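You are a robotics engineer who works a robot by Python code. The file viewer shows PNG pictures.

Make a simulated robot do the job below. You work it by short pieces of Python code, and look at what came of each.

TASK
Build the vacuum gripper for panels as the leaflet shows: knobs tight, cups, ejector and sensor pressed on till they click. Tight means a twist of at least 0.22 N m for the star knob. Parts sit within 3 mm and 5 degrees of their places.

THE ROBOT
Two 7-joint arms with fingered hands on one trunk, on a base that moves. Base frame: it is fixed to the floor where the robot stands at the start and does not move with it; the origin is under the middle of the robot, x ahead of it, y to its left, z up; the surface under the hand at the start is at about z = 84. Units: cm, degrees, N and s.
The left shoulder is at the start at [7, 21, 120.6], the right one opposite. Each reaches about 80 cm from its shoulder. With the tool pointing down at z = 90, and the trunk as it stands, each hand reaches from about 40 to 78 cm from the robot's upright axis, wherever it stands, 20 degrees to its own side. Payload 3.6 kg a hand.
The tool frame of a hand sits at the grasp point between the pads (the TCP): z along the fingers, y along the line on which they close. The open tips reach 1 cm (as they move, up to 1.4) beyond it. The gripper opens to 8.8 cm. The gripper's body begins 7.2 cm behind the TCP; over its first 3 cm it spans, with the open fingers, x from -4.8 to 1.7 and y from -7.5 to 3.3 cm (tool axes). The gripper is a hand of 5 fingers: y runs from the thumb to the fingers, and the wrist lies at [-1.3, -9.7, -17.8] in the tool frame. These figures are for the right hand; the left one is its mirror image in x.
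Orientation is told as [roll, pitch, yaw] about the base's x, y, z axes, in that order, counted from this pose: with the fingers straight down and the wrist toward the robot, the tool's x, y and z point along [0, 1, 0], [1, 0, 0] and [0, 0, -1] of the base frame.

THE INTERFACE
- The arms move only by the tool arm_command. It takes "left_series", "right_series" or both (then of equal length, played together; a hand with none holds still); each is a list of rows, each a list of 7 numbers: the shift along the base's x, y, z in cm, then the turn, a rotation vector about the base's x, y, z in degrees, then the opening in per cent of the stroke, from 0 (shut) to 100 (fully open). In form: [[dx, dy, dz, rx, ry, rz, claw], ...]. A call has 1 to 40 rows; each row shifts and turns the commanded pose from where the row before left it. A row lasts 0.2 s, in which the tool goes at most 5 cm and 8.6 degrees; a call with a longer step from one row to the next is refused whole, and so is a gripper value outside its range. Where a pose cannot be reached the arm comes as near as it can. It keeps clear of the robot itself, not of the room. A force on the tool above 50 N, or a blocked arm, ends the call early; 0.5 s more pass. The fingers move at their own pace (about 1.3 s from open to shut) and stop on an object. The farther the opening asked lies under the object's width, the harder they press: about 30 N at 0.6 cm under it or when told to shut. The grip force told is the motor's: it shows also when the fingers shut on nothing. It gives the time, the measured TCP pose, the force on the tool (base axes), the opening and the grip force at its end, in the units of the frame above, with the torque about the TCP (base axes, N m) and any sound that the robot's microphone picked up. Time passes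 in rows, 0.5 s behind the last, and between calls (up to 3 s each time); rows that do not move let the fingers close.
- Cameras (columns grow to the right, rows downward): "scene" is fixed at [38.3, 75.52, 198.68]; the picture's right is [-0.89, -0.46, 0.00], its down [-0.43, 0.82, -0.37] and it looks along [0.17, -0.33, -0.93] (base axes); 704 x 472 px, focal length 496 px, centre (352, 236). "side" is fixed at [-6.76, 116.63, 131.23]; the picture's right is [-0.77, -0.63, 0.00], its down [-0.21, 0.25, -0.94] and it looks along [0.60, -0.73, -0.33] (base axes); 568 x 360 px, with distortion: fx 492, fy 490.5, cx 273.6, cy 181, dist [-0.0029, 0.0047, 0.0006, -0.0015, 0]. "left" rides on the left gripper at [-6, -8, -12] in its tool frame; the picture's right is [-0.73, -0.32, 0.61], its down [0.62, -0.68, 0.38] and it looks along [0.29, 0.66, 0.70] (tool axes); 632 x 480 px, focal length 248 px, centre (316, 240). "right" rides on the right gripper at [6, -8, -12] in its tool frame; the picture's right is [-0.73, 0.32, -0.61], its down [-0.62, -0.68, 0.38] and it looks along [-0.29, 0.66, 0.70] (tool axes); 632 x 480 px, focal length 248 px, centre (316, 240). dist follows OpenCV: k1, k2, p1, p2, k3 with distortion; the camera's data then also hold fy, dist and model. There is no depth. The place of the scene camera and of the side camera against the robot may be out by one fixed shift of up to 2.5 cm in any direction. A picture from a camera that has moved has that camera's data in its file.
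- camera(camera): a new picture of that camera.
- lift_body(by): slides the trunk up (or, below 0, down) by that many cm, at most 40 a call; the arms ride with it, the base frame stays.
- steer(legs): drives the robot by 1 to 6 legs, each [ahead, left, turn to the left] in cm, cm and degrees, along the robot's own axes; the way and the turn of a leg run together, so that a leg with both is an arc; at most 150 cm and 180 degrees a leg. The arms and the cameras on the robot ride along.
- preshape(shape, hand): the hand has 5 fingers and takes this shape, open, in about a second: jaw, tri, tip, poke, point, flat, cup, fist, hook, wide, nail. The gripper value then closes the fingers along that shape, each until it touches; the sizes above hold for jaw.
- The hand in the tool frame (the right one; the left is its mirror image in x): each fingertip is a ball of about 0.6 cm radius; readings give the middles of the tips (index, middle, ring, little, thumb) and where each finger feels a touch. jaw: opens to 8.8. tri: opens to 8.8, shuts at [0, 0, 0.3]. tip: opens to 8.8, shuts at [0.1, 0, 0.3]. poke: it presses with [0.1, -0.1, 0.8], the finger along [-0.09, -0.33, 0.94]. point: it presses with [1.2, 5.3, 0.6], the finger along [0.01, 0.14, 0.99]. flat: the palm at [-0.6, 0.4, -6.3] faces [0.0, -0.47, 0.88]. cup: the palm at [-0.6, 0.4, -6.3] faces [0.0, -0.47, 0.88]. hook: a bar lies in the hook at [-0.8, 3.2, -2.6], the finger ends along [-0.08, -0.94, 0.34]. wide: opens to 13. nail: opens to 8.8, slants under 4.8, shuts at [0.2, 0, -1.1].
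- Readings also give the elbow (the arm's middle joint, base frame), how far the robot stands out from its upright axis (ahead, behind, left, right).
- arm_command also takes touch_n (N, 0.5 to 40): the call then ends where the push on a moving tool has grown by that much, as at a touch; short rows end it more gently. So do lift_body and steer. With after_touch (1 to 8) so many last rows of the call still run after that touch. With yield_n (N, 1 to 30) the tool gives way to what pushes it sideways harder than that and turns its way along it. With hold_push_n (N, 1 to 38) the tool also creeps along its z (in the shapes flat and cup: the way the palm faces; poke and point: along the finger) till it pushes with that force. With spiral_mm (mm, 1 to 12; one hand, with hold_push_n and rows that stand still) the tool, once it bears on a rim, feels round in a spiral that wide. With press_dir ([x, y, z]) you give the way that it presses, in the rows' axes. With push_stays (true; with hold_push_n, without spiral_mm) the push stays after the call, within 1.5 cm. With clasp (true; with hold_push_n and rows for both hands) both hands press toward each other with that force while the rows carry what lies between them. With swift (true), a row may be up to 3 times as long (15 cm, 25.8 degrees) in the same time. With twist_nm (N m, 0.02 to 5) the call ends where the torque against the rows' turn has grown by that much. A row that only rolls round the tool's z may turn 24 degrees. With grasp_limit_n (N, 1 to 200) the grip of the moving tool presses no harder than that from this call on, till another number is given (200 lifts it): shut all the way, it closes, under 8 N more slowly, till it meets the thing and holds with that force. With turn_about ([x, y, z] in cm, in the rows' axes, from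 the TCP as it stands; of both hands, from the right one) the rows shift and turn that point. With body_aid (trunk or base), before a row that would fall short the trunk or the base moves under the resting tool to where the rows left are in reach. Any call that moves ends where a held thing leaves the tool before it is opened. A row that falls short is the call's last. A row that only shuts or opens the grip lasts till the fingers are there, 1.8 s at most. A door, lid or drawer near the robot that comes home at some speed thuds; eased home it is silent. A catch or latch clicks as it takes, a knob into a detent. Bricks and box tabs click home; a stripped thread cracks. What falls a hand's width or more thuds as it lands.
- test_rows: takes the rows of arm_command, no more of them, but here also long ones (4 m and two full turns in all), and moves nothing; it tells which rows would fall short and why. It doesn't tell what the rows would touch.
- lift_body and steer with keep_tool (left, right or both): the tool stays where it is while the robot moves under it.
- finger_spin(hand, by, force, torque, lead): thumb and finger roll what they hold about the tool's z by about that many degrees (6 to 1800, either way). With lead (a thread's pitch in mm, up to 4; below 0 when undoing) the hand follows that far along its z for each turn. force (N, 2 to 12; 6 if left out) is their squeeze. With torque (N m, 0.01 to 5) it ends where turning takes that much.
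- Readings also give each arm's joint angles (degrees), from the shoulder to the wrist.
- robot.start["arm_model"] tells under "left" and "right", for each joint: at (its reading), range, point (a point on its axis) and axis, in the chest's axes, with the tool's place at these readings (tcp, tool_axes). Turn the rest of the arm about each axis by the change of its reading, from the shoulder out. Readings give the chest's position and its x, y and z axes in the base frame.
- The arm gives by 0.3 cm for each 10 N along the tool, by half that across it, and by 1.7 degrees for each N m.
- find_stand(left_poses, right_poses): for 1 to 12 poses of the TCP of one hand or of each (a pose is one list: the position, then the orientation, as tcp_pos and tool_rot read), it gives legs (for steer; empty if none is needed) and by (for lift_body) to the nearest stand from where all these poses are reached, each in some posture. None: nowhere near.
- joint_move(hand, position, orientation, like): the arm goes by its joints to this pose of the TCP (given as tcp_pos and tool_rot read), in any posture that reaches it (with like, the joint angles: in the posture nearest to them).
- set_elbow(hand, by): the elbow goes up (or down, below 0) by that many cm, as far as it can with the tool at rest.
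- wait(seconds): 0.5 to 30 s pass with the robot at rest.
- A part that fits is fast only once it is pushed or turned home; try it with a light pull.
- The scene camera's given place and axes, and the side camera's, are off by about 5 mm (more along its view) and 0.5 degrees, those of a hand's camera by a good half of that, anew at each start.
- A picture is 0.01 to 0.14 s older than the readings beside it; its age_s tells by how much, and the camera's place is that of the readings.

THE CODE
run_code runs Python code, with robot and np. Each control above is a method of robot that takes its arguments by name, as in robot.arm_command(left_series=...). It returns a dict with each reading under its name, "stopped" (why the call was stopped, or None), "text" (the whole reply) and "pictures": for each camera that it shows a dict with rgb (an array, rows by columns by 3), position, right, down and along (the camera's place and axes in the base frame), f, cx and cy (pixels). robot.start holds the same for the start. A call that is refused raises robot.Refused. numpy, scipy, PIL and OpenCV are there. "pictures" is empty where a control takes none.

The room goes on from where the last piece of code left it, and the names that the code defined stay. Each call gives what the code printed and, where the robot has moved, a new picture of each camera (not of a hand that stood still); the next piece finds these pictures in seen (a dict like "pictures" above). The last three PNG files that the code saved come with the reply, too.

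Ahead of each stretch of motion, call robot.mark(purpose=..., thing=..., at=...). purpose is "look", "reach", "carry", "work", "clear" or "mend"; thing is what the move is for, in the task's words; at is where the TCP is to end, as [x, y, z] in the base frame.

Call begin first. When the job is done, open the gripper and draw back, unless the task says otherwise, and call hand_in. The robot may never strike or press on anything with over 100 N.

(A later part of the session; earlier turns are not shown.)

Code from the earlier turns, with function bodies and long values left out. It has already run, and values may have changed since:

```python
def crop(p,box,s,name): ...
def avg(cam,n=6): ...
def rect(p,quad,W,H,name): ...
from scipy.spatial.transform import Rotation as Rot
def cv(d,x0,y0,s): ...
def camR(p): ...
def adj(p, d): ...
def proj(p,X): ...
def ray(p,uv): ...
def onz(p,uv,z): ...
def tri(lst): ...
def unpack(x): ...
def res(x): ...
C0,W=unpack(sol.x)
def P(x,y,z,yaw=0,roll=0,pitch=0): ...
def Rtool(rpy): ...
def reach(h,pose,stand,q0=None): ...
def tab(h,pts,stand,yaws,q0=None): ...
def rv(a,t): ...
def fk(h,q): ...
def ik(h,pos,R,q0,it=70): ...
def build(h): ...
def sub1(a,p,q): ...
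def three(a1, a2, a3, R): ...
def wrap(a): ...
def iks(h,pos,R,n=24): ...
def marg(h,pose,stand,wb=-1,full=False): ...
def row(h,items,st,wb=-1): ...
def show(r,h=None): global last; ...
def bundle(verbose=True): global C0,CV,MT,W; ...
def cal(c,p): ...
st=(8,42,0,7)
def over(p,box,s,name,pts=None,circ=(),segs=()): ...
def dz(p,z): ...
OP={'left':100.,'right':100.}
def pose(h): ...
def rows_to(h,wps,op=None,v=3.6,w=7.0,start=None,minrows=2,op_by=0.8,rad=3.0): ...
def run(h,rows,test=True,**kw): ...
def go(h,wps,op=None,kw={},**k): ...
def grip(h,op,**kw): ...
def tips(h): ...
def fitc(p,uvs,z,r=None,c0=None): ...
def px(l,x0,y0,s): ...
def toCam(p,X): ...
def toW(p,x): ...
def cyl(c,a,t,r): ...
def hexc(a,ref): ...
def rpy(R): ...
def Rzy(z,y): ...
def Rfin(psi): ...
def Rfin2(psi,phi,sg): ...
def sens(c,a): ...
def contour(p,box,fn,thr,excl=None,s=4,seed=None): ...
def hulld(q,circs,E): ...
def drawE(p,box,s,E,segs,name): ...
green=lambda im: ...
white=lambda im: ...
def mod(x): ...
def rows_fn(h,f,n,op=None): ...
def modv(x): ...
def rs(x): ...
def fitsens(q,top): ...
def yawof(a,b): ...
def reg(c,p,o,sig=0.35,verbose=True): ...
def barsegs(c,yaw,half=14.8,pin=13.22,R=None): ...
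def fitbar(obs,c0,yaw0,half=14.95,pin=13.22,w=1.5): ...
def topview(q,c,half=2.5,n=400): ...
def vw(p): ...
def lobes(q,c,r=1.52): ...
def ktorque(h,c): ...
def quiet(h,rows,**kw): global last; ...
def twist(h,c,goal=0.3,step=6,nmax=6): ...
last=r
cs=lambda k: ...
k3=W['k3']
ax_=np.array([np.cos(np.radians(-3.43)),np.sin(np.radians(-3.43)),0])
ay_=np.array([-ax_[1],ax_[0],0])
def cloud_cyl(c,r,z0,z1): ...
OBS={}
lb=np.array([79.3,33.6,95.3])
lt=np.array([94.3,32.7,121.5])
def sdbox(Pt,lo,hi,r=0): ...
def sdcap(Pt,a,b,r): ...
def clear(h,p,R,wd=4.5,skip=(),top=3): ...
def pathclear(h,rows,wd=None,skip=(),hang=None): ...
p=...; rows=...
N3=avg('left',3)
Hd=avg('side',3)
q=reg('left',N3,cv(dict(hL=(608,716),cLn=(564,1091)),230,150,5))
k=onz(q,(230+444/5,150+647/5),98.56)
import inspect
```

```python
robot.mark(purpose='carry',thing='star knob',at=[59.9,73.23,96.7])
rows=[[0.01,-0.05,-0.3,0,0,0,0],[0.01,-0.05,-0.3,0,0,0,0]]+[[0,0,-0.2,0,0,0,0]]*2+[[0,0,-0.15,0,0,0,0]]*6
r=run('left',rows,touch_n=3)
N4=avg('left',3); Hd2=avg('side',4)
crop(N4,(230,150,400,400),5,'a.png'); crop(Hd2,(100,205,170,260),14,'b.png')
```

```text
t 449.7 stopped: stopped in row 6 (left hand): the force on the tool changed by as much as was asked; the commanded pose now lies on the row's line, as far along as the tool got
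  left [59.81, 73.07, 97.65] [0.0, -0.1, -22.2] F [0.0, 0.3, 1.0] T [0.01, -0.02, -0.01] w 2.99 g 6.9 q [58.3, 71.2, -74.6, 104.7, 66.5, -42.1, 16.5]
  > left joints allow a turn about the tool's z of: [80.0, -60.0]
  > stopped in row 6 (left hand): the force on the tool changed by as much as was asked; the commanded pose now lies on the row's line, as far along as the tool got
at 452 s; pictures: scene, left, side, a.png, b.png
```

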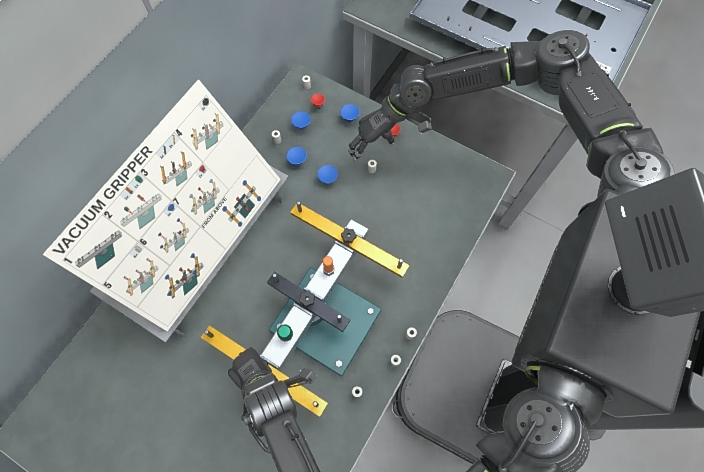

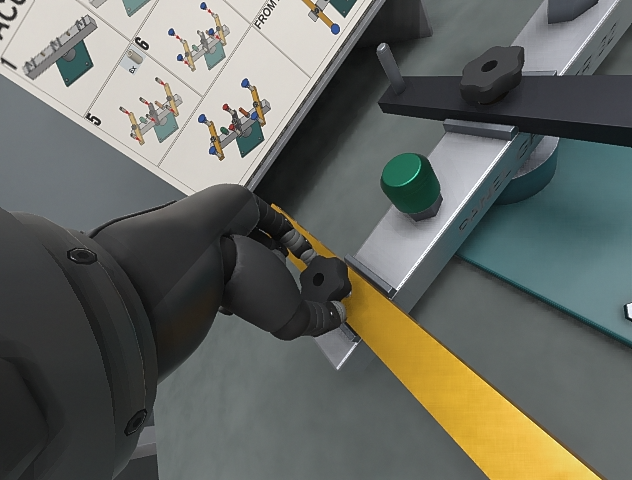

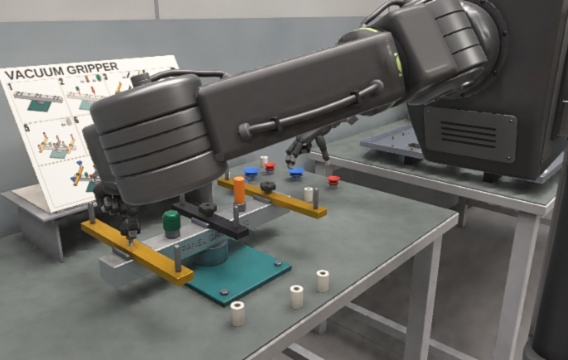

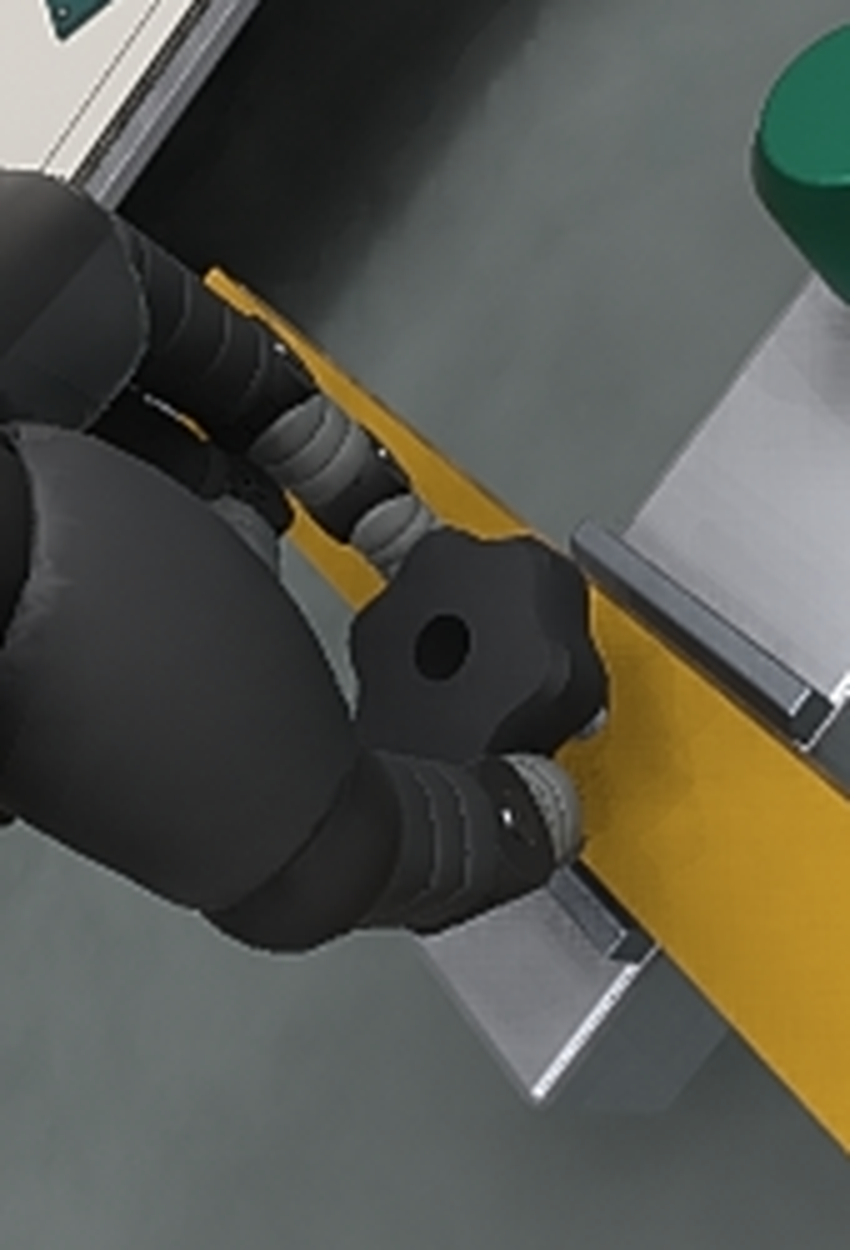

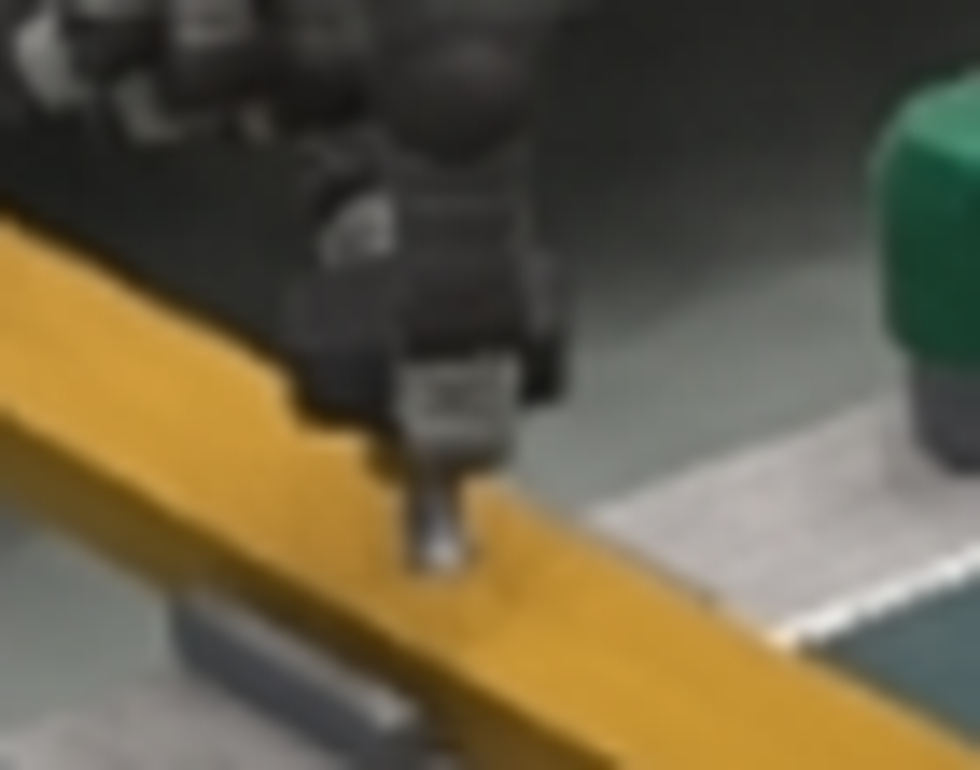

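```python
q=reg('left',N4,cv(dict(cLn=(539,1099)),230,150,5))
for z in (97.86,97.96,98.06): print(onz(q,(230+443/5,150+647/5),z))
over(q,(280,235,380,335),10,'a.png',pts=dict(t=W['tL'],h=W['hL']),circ=[(W['hL'],0.3),(W['tL'],0.3),(np.array([*W['tL'][:2],97.96]),0.33),(np.array([*W['tL'][:2],97.96]),1.7)])
qs=dict(C0['side']); qs['rgb']=Hd2['rgb']
over(qs,(112,215,150,255),24,'b.png',pts=dict(t=W['tL'],h=W['hL']),circ=[(W['hL'],0.3),(np.array([*W['tL'][:2],97.96]),1.7),(np.array([*W['tL'][:2],95.75]),0.8)])
print(tips('left'))
r=robot.wait(seconds=0.6); print(r['left_wrist_force'],r['left_ft_torque'],r['left_tcp_pos'])
```

```text
reg [-0.01 -0.02  0.01  0.01 -0.    0.  ] [-0. -0.]
[59.8  73.02 97.86]
[59.71 73.   97.96]
[59.63 72.98 98.06]
  tips [[-0.08, 1.97, 0.28], [0.66, -0.15, -4.93], [2.09, -0.39, -5.53], [3.11, -0.49, -5.87], [-0.06, -2.03, 0.21]] [('left_touch', [[0.03, 1.62, 0.32], None, None, None, [-0.04, -1.62, 0.23]])]
None
[-0.5, -0.1, 1.2] [0.03, 0.02, 0.01] [59.79, 73.12, 97.62]
at 455 s; pictures: scene, side, a.png, b.png
```

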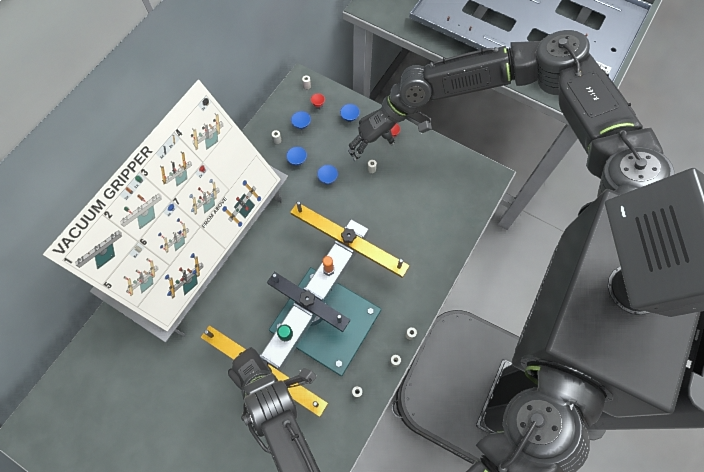

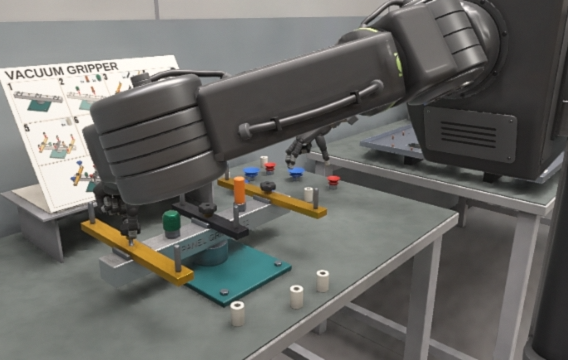

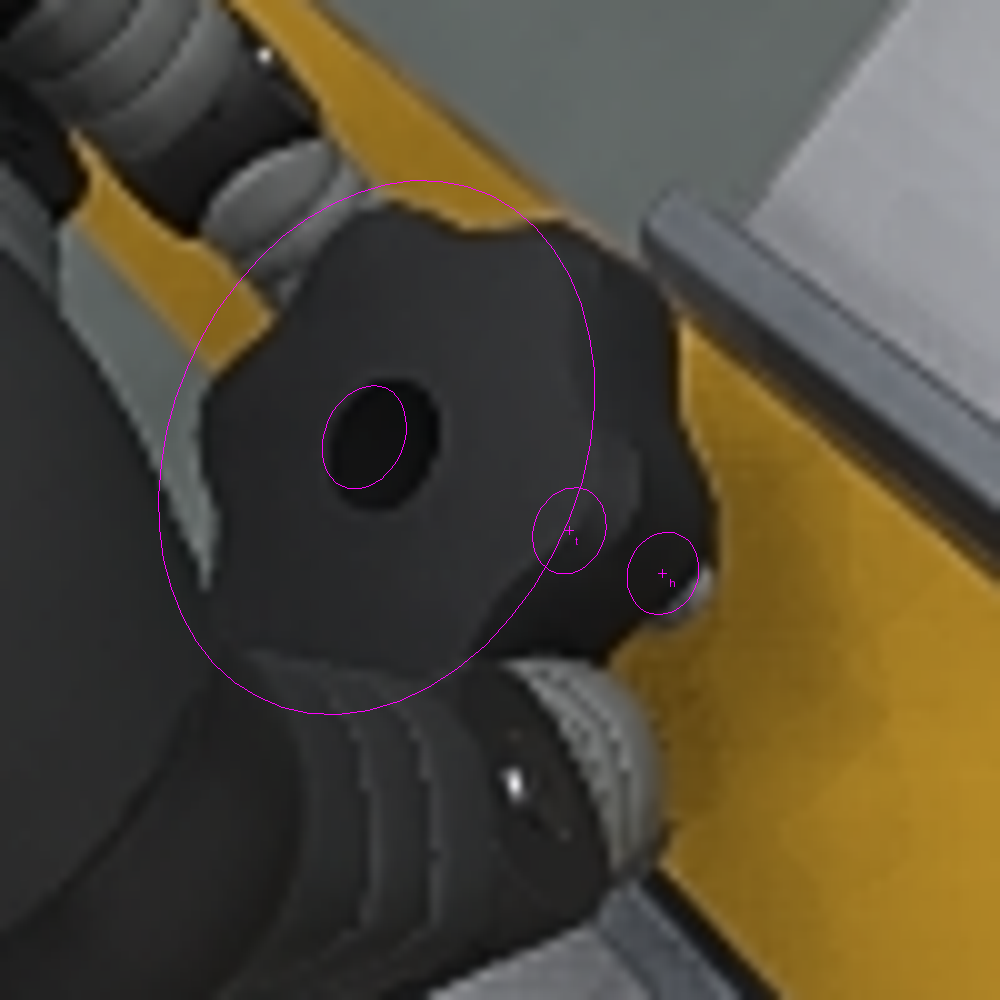

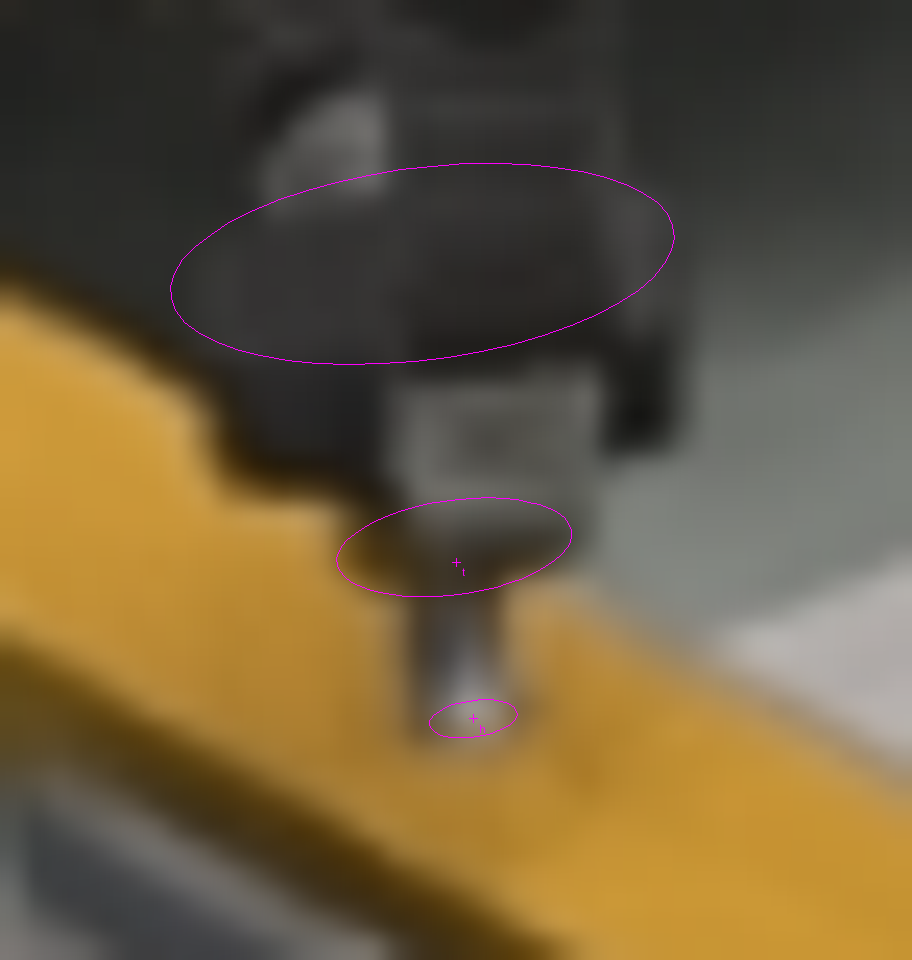

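```python
rows=[[0.07,0.035,0.02,0,0,0,0],[0.07,0.035,0,0,0,0,0]]+[[0,0,-0.12,0,0,0,0]]*9
r=run('left',rows,touch_n=3.5)
N5=avg('left',3); Hd3=avg('side',4)
q=cal('left',N5)
zt=pose('left')[0][2]+0.31
over(q,(280,235,380,335),10,'a.png',pts=dict(t=W['tL'],h=W['hL']),circ=[(W['hL'],0.3),(np.array([*W['tL'][:2],zt]),0.33)])
qs=dict(C0['side']); qs['rgb']=Hd3['rgb']
over(qs,(112,215,150,255),24,'b.png',pts=dict(t=W['tL'],h=W['hL']),circ=[(W['hL'],0.3),(np.array([*W['tL'][:2],zt]),1.7),(np.array([*W['tL'][:2],zt-2.22]),0.8)])
```

```text
t 459.5 stopped: None
  left [60.16, 73.26, 96.68] [0.0, -0.1, -22.1] F [-0.3, -0.4, 2.7] T [0.03, 0.01, 0.0] w 2.99 g 7.1 q [57.3, 70.5, -74.8, 103.4, 66.0, -40.9, 16.2]
  > left joints allow a turn about the tool's z of: [80.0, -60.0]
at 462 s; pictures: scene, left, side, a.png, b.png
```

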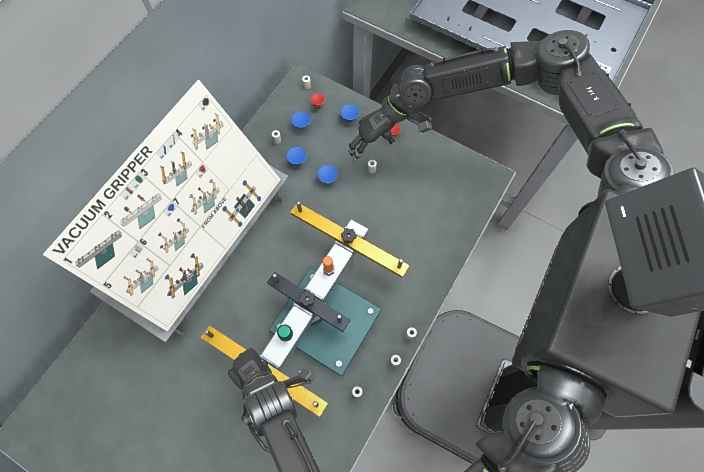

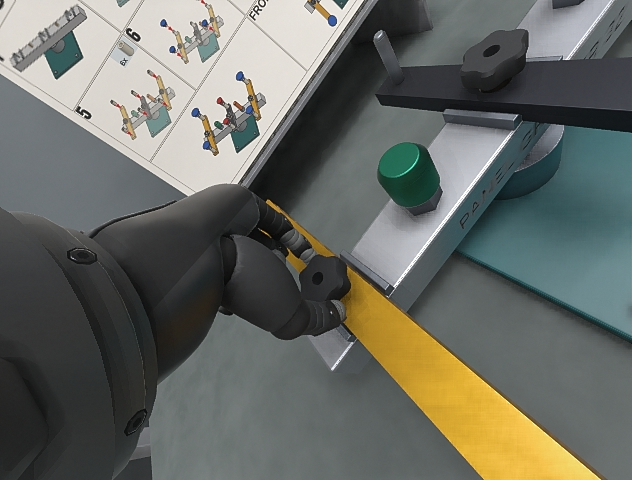

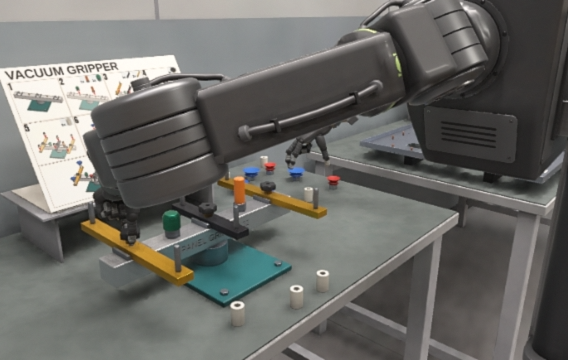

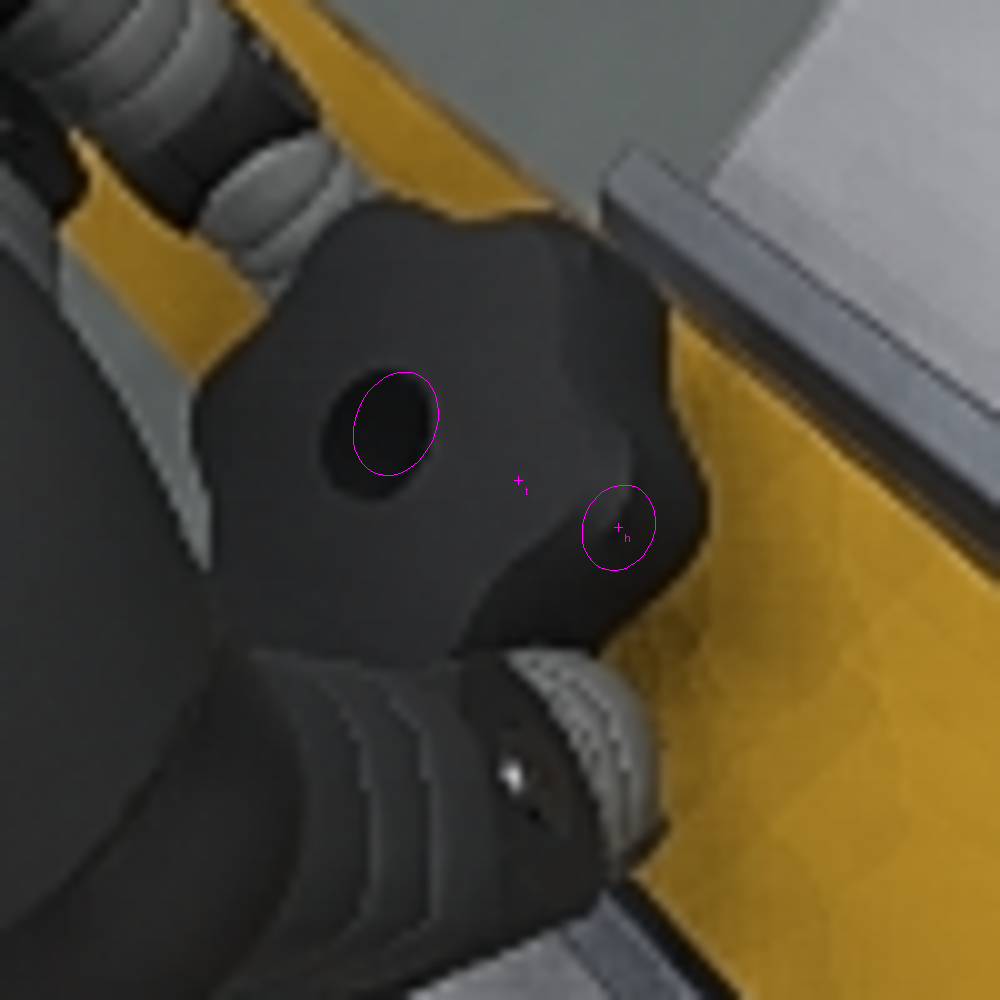

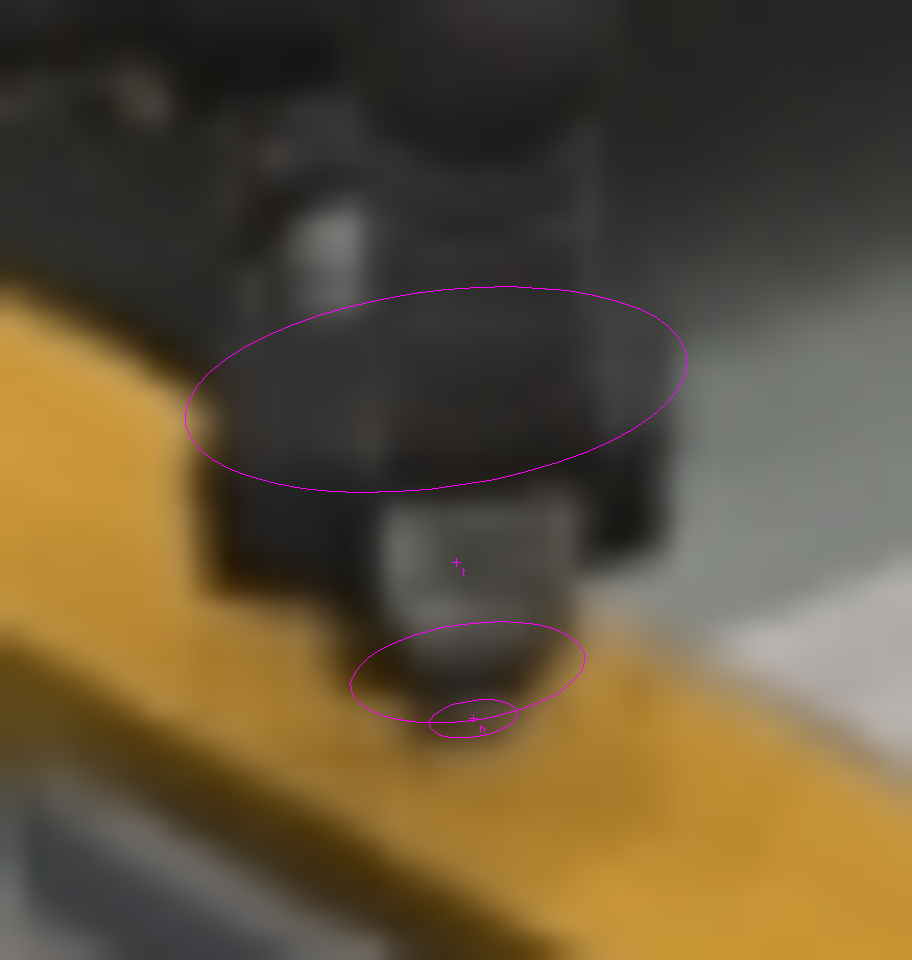

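```python
robot.mark(purpose='work',thing='star knob',at=[60.05,73.2,96.2])
r=robot.finger_spin(hand='left',by=1400,force=7,lead=1.5); show(r,'left'); print(r['text'][:1500])
N6=avg('left',3); Hd4=avg('side',4)
q=cal('left',N6)
over(q,(280,235,380,335),10,'a.png',pts=dict(t=W['tL'],h=W['hL']),circ=[(W['hL'],0.3),(np.array([*W['tL'][:2],96.62]),0.33)])
qs=dict(C0['side']); qs['rgb']=Hd4['rgb']
over(qs,(112,215,150,255),24,'b.png',pts=dict(t=W['tL'],h=W['hL']),circ=[(W['hL'],0.8),(np.array([*W['tL'][:2],96.62]),1.7)])
```

```text
t 521.7 stopped: None
  left [60.02, 73.28, 95.99] [0.0, -0.1, -22.1] F [-0.5, 1.1, 0.2] T [-0.04, 0.02, 0.02] w 3.35 g 0.0 q [56.7, 70.3, -75.0, 102.9, 65.5, -40.2, 16.3]
  > fingers rolled: 1061.0
  > strokes: 30
time_s: 521.7
left_tcp_pos: [60.02, 73.28, 95.99]
left_tool_rot: [0.0, -0.1, -22.1]
left_wrist_force: [-0.5, 1.1, 0.2]
left_ft_torque: [-0.04, 0.02, 0.02]
left_width: 3.35
left_grip_force: 0.0
left_shape: tip
left_fingertips: [[-0.74, 2.41, 0.29], [0.75, -0.14, -4.27], [2.07, -0.54, -4.88], [2.98, -0.65, -5.51], [0.7, -2.37, 0.36]]
left_joint angles: [56.7, 70.3, -75.0, 102.9, 65.5, -40.2, 16.3]
left_elbow: [26.2, 91.08, 121.63]
right_tcp_pos: [63.64, 15.46, 94.03]
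right_tool_rot: [0.1, -0.3, 50.2]
right_wrist_force: [0.6, -0.5, -0.5]
right_ft_torque: [0.04, -0.03, 0.0]
right_width: 8.09
right_grip_force: 0.0
right_shape: tri
right_fingertips: [[0.67, 4.87, 0.17], [-0.85, 5.0, 0.28], [-2.12, -0.64, -4.55], [-3.15, -0.67, -5.15], [-0.03, -5.02, 0.08]]
right_joint angles: [71.9, 57.8, -93.4, 84.4, 103.7, -37.2, -35.3]
right_elbow: [32.63, -3.34, 122.19]
trunk travel left (down, up): [-81.6, 12.4]
robot x, y, heading: [8.04, 41.93, 0.0]
stands out: [61.1, 26.7, 55.7, 51.8]
chest position: [8.06, 42.01, 127.96]
chest axes: [[1.0, 0.0015, -0.0027], [-0.0015, 1.0, -0.0001], [0.0027, 0.0001, 1.0]]
fingers rolled: 1061.0
strokes: 30
at 524 s; pictures: scene, left, side, a.png, b.png
```

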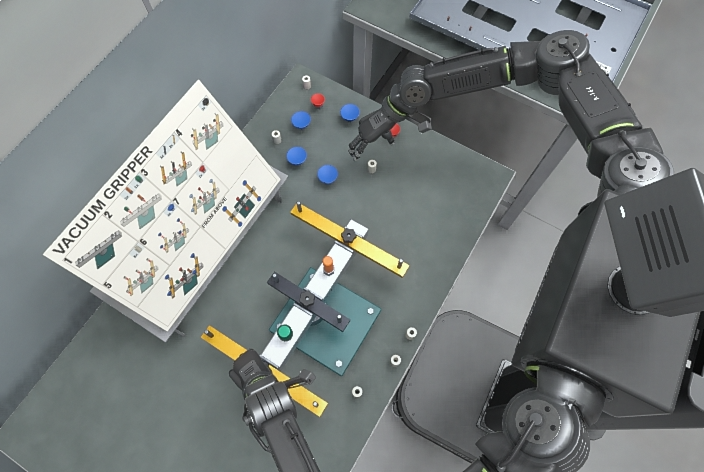

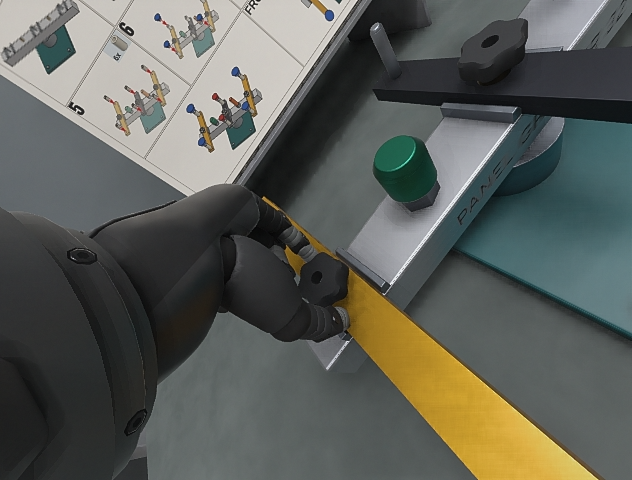

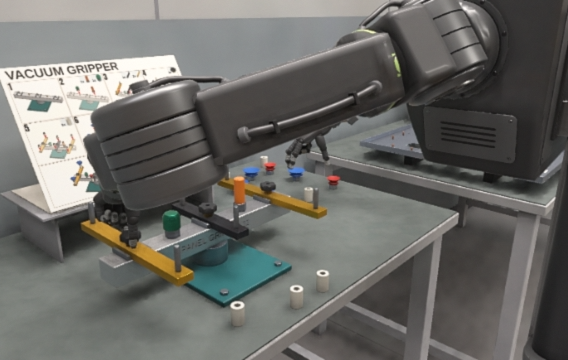

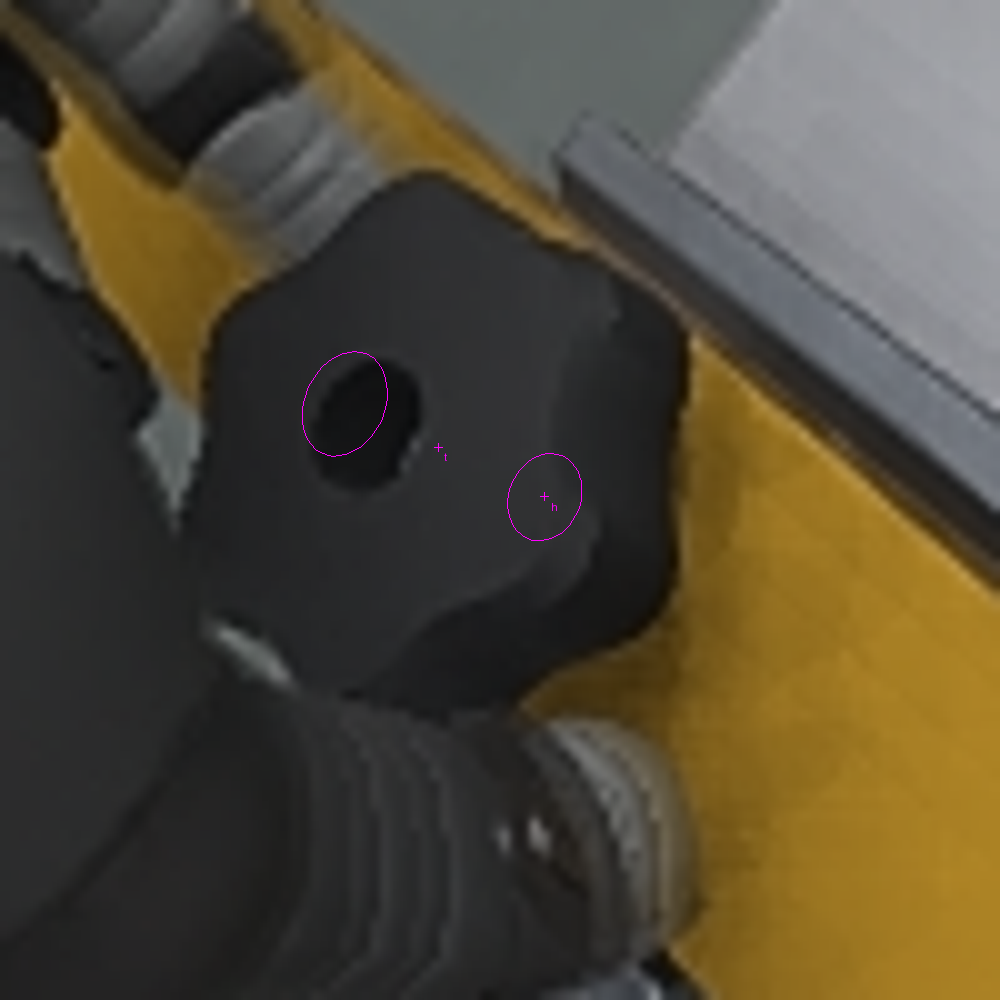

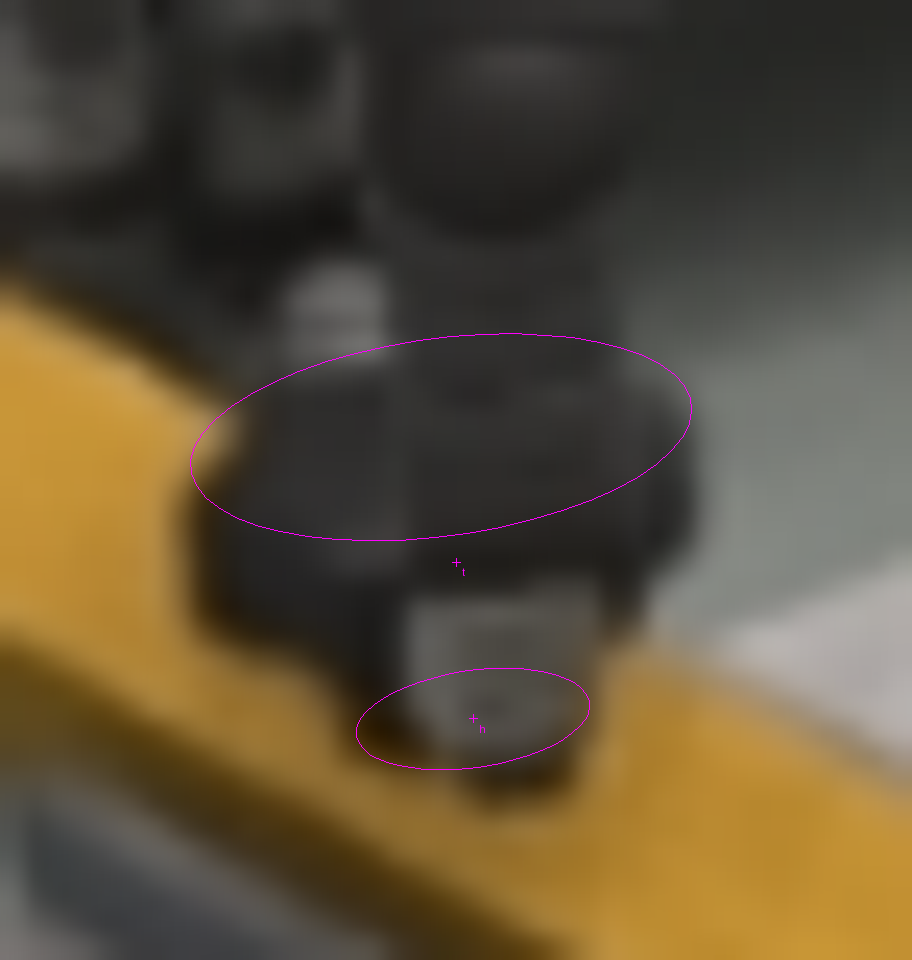

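```python
r=robot.finger_spin(hand='left',by=450,force=7,lead=0.5,torque=0.33); show(r,'left'); print(r['text'][-700:])
N6=avg('left',3); Hd4=avg('side',4)
q=cal('left',N6)
over(q,(280,235,380,335),10,'a.png',pts=dict(t=W['tL'],h=W['hL']),circ=[(W['hL'],0.3),(np.array([*W['tL'][:2],96.62]),0.33)])
qs=dict(C0['side']); qs['rgb']=Hd4['rgb']
over(qs,(112,215,150,255),24,'b.png',pts=dict(t=W['tL'],h=W['hL']),circ=[(W['hL'],0.8),(np.array([*W['tL'][:2],96.62]),1.7)])
```

```text
t 592.9 stopped: None
  left [60.75, 71.92, 95.94] [0.2, 0.0, -122.9] F [-0.1, -0.1, 0.1] T [-0.02, 0.0, 0.02] w 5.68 g 0.1 q [92.5, 37.2, -132.1, 52.6, 152.3, -80.3, -128.0]
  > fingers rolled: 367.0
  > strokes: 9
_tool_rot: [0.1, -0.3, 50.2]
right_wrist_force: [0.1, 0.1, 0.4]
right_mean force: [-0.16, -0.02, 0.07]
right_ft_torque: [0.0, 0.01, 0.0]
right_width: 8.09
right_grip_force: 0.1
right_shape: tri
right_fingertips: [[0.67, 4.87, 0.17], [-0.85, 5.0, 0.28], [-2.12, -0.64, -4.55], [-3.15, -0.67, -5.15], [-0.03, -5.02, 0.08]]
right_joint angles: [72.0, 57.9, -93.4, 84.6, 103.6, -37.2, -35.2]
right_elbow: [32.78, -3.54, 122.09]
trunk travel left (down, up): [-81.6, 12.4]
robot x, y, heading: [8.04, 41.93, 0.0]
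stands out: [64.4, 26.7, 45.4, 51.9]
chest position: [8.37, 41.88, 127.95]
chest axes: [[1.0, 0.0014, -0.0033], [-0.0014, 1.0, 0.0001], [0.0033, -0.0001, 1.0]]
fingers rolled: 367.0
strokes: 9
at 595 s; pictures: scene, left, side, a.png, b.png
```

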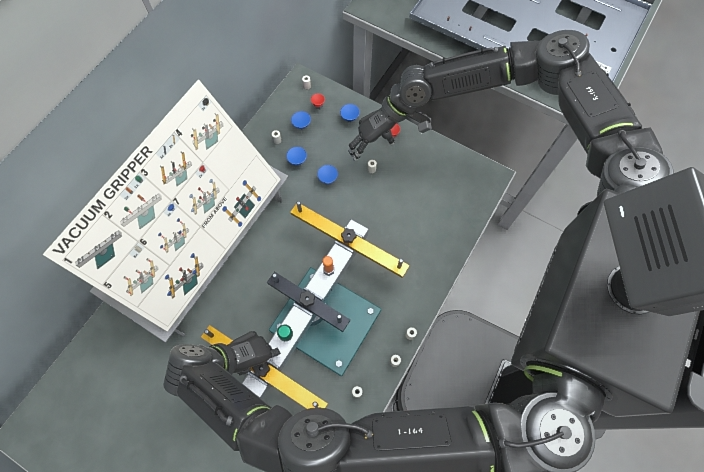

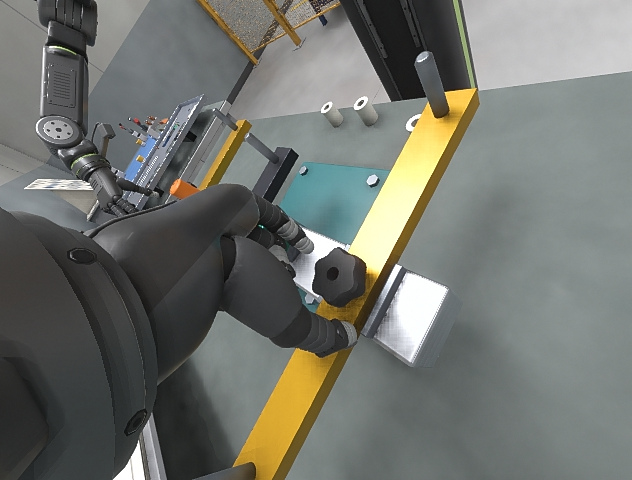

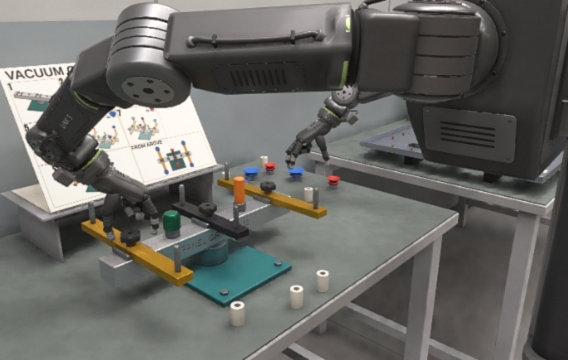

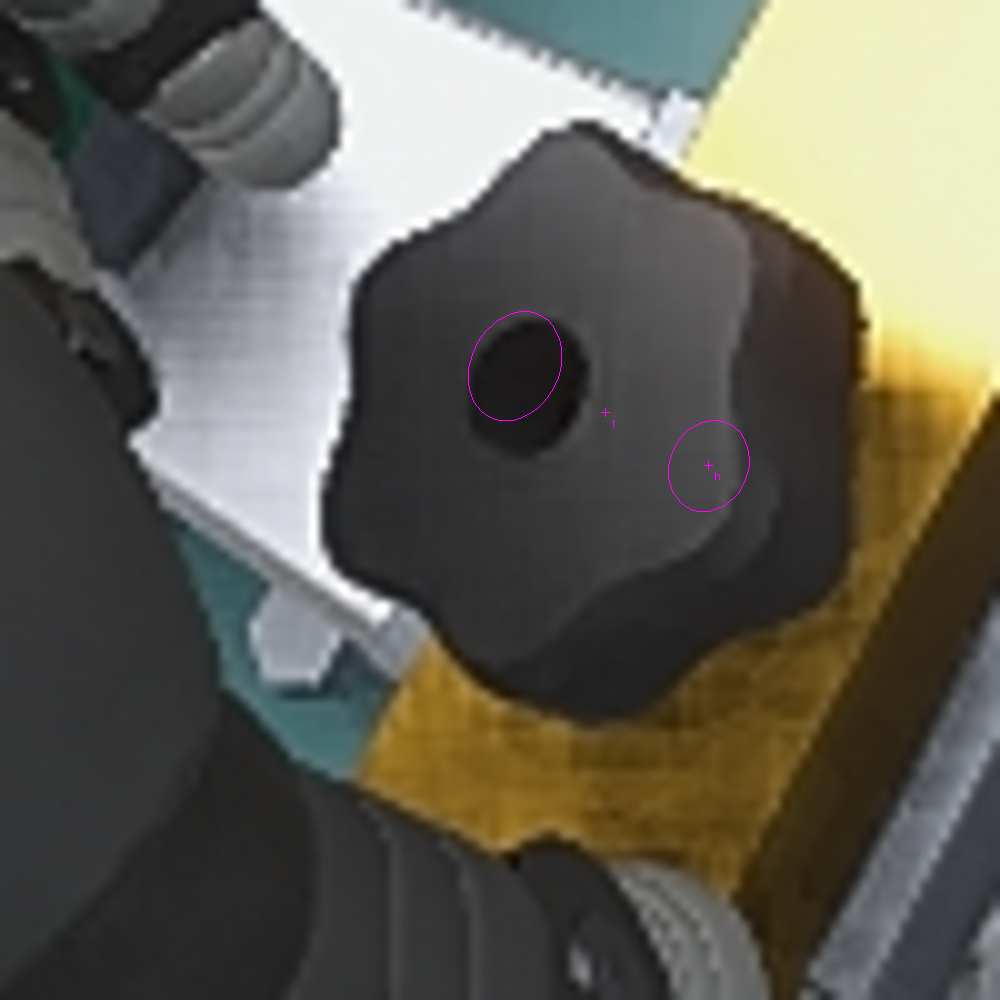

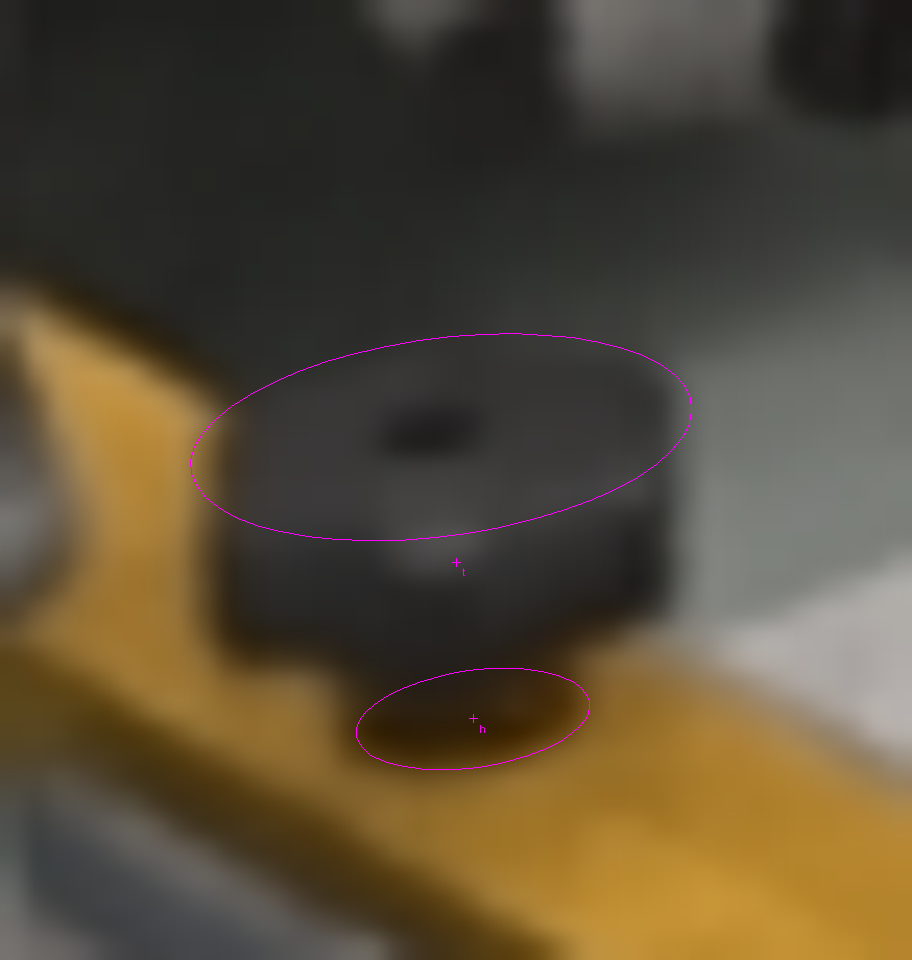

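```python
print(r['text']); print([k for k in r if k not in('text','pictures')])
print(clear('left',*pose('left'),wd=5.7,skip=('knobL',),top=6))
```

```text
time_s: 592.9
left_tcp_pos: [60.75, 71.92, 95.94]
left_tool_rot: [0.2, 0.0, -122.9]
left_wrist_force: [-0.1, -0.1, 0.1]
left_mean force: [1.16, -2.34, -0.16]
left_ft_torque: [-0.02, 0.0, 0.02]
left_width: 5.68
left_grip_force: 0.1
left_shape: tip
left_fingertips: [[-0.03, 3.43, 0.28], [0.8, -0.33, -4.05], [2.11, -0.62, -4.7], [3.13, -0.73, -5.25], [0.02, -3.49, 0.21]]
left_joint angles: [92.5, 37.2, -132.1, 52.6, 152.3, -80.3, -128.0]
left_elbow: [40.54, 79.89, 127.2]
right_tcp_pos: [63.65, 15.43, 94.02]
right_tool_rot: [0.1, -0.3, 50.2]
right_wrist_force: [0.1, 0.1, 0.4]
right_mean force: [-0.16, -0.02, 0.07]
right_ft_torque: [0.0, 0.01, 0.0]
right_width: 8.09
right_grip_force: 0.1
right_shape: tri
right_fingertips: [[0.67, 4.87, 0.17], [-0.85, 5.0, 0.28], [-2.12, -0.64, -4.55], [-3.15, -0.67, -5.15], [-0.03, -5.02, 0.08]]
right_joint angles: [72.0, 57.9, -93.4, 84.6, 103.6, -37.2, -35.2]
right_elbow: [32.78, -3.54, 122.09]
trunk travel left (down, up): [-81.6, 12.4]
robot x, y, heading: [8.04, 41.93, 0.0]
stands out: [64.4, 26.7, 45.4, 51.9]
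chest position: [8.37, 41.88, 127.95]
chest axes: [[1.0, 0.0014, -0.0033], [-0.0014, 1.0, 0.0001], [0.0033, -0.0001, 1.0]]
fingers rolled: 367.0
strokes: 9
['stopped', 'time_s', 'left_tcp_pos', 'left_tool_rot', 'left_wrist_force', 'left_mean force', 'left_ft_torque', 'left_width', 'left_grip_force', 'left_shape', 'left_fingertips', 'left_joint angles', 'left_elbow', 'right_tcp_pos', 'right_tool_rot', 'right_wrist_force', 'right_mean force', 'right_ft_torque', 'right_width', 'right_grip_force', 'right_shape', 'right_fingertips', 'right_joint angles', 'right_elbow', 'trunk travel left (down, up)', 'robot x, y, heading', 'stands out', 'chest position', 'chest axes', 'fingers rolled', 'strokes']
[(0.5, 'barL'), (1.3, 'se'), (1.8, 'beam'), (5.5, 'Lf'), (8.4, 'knobM'), (9.4, 'barM')]
at 595 s; pictures: none, as the robot has not moved
```

```python
q=cal('left',N6)
c=onz(q,(280+52.8,235+38.8),96.62); print(c)
for uv in [(580,135),(745,235),(725,530),(520,660),(328,520),(360,290)]:
    p=onz(q,(280+uv[0]/10,235+uv[1]/10),96.62)-c; a=np.degrees(np.arctan2(p[1],p[0])); print(round(a,1),round(a%60,1),np.linalg.norm(p).round(2))
st=(8,42,0,7)
for y in (-10,-25,-40,-55,-70,-85,-100): print(y,marg('left',P(59.95,73.15,96.1,y),st,full=True), clear('left',np.array([59.95,73.15,96.1]),Rtool([0,0,y]),wd=5,skip=('knobL','barL')))
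```

```text
[59.98 73.22 96.62]
-163.1 16.9 1.57
143.8 23.8 1.59
81.4 21.4 1.63
28.8 28.8 1.57
-38.1 21.9 1.55
-94.2 25.8 1.54
-10 (np.float64(37.97939295446855), array([ 72.83,  70.15, -94.75, 106.02,  52.82, -40.99,  42.8 ]), array([19.23, 48.74, -3.97])) [(2.1, 'beam'), (5.6, 'se'), (7.2, 'Ln')]
-25 (np.float64(42.586981216564425), array([ 70.58,  70.53, -91.36, 101.41,  71.71, -35.68,  12.45]), array([18.94, 48.83, -4.24])) [(2.0, 'beam'), (5.0, 'se'), (6.6, 'Lf')]
-40 (np.float64(43.86073994038486), array([ 69.26,  69.3 , -88.72,  95.42,  93.41, -37.14, -20.17]), array([19.45, 48.54, -4.61])) [(2.0, 'beam'), (4.1, 'se'), (6.0, 'Lf')]
-55 (np.float64(37.32681641148599), array([  85.69,   65.61, -109.67,   88.37,  119.86,  -37.98,  -51.58]), array([21.78, 47.68, -1.97])) [(2.0, 'beam'), (3.2, 'se'), (6.2, 'Lf')]
-70 (np.float64(31.65949385326536), array([  83.1 ,   62.05, -105.99,   80.59,  128.63,  -49.34,  -71.83]), array([23.37, 46.66, -2.67])) [(2.1, 'beam'), (2.6, 'se'), (7.0, 'Lf')]
-85 (np.float64(21.654502760029914), array([  90.87,   55.39, -119.25,   72.39,  142.35,  -57.38,  -92.32]), array([26.26, 44.67, -0.98])) [(2.3, 'beam'), (2.3, 'se'), (7.9, 'Lf')]
-100 (np.float64(12.603877982635026), array([  94.38,   47.87, -128.95,   64.14,  151.4 ,  -66.64, -109.42]), array([29.06, 42.09,  0.03])) [(2.4, 'beam'), (2.4, 'se'), (8.0, 'Lf')]
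at 595 s; pictures: none, as the robot has not moved
```

```python
robot.mark(purpose='mend',thing='star knob',at=[59.98,73.2,96.15])
OP['left']=62
r=go('left',[(60.72,71.95,97.8,-121),(59.98,73.2,98.8,-65)],v=1.5,w=7,rad=0.6)
r=robot.preshape(shape='tri',hand='left'); OP['left']=100; show(r,'left')
r=go('left',[(59.98,73.2,96.15,-65)],op=58,v=0.8,kw=dict(touch_n=5))
N7=avg('left',3); q=cal('left',N7); tips('left')
print(onz(q,(318,281),96.62))
over(q,(260,215,400,355),7,'a.png',pts=dict(t=W['tL'],h=W['hL']),circ=[(np.array([*pose('left')[0][:2],96.62]),0.33)])
```

```text
t 598.8 stopped: None
  left [60.07, 73.18, 98.75] [-0.2, 0.2, -65.1] F [-0.5, 0.0, -0.9] T [0.03, -0.02, -0.04] w 5.34 g 0.1 q [95.7, 63.5, -118.8, 86.1, 131.2, -44.4, -65.7]
  > left joints allow a turn about the tool's z of: [50.0, -20.0]
t 599.9 stopped: None
  left [60.06, 73.22, 98.81] [-0.2, 0.2, -65.1] F [-0.1, -0.1, 0.7] T [-0.02, -0.01, 0.0] w 7.92 g 0.1 q [95.6, 63.6, -118.8, 86.1, 131.2, -44.4, -65.8]
t 602.4 stopped: None
  left [59.94, 73.23, 96.24] [0.3, -0.5, -64.9] F [-0.2, 0.3, -0.6] T [0.01, 0.0, 0.01] w 5.05 g 0.2 q [92.1, 62.4, -119.4, 84.6, 133.7, -40.9, -70.0]
  > left joints allow a turn about the tool's z of: [50.0, -20.0]
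  tips [[-0.8, 3.06, 0.25], [0.72, 3.08, 0.46], [2.08, -0.59, -4.63], [3.05, -0.68, -5.35], [-0.07, -3.22, 0.24]] []
[59.59 73.4  96.62]
at 603 s; pictures: scene, left, side, a.png
```

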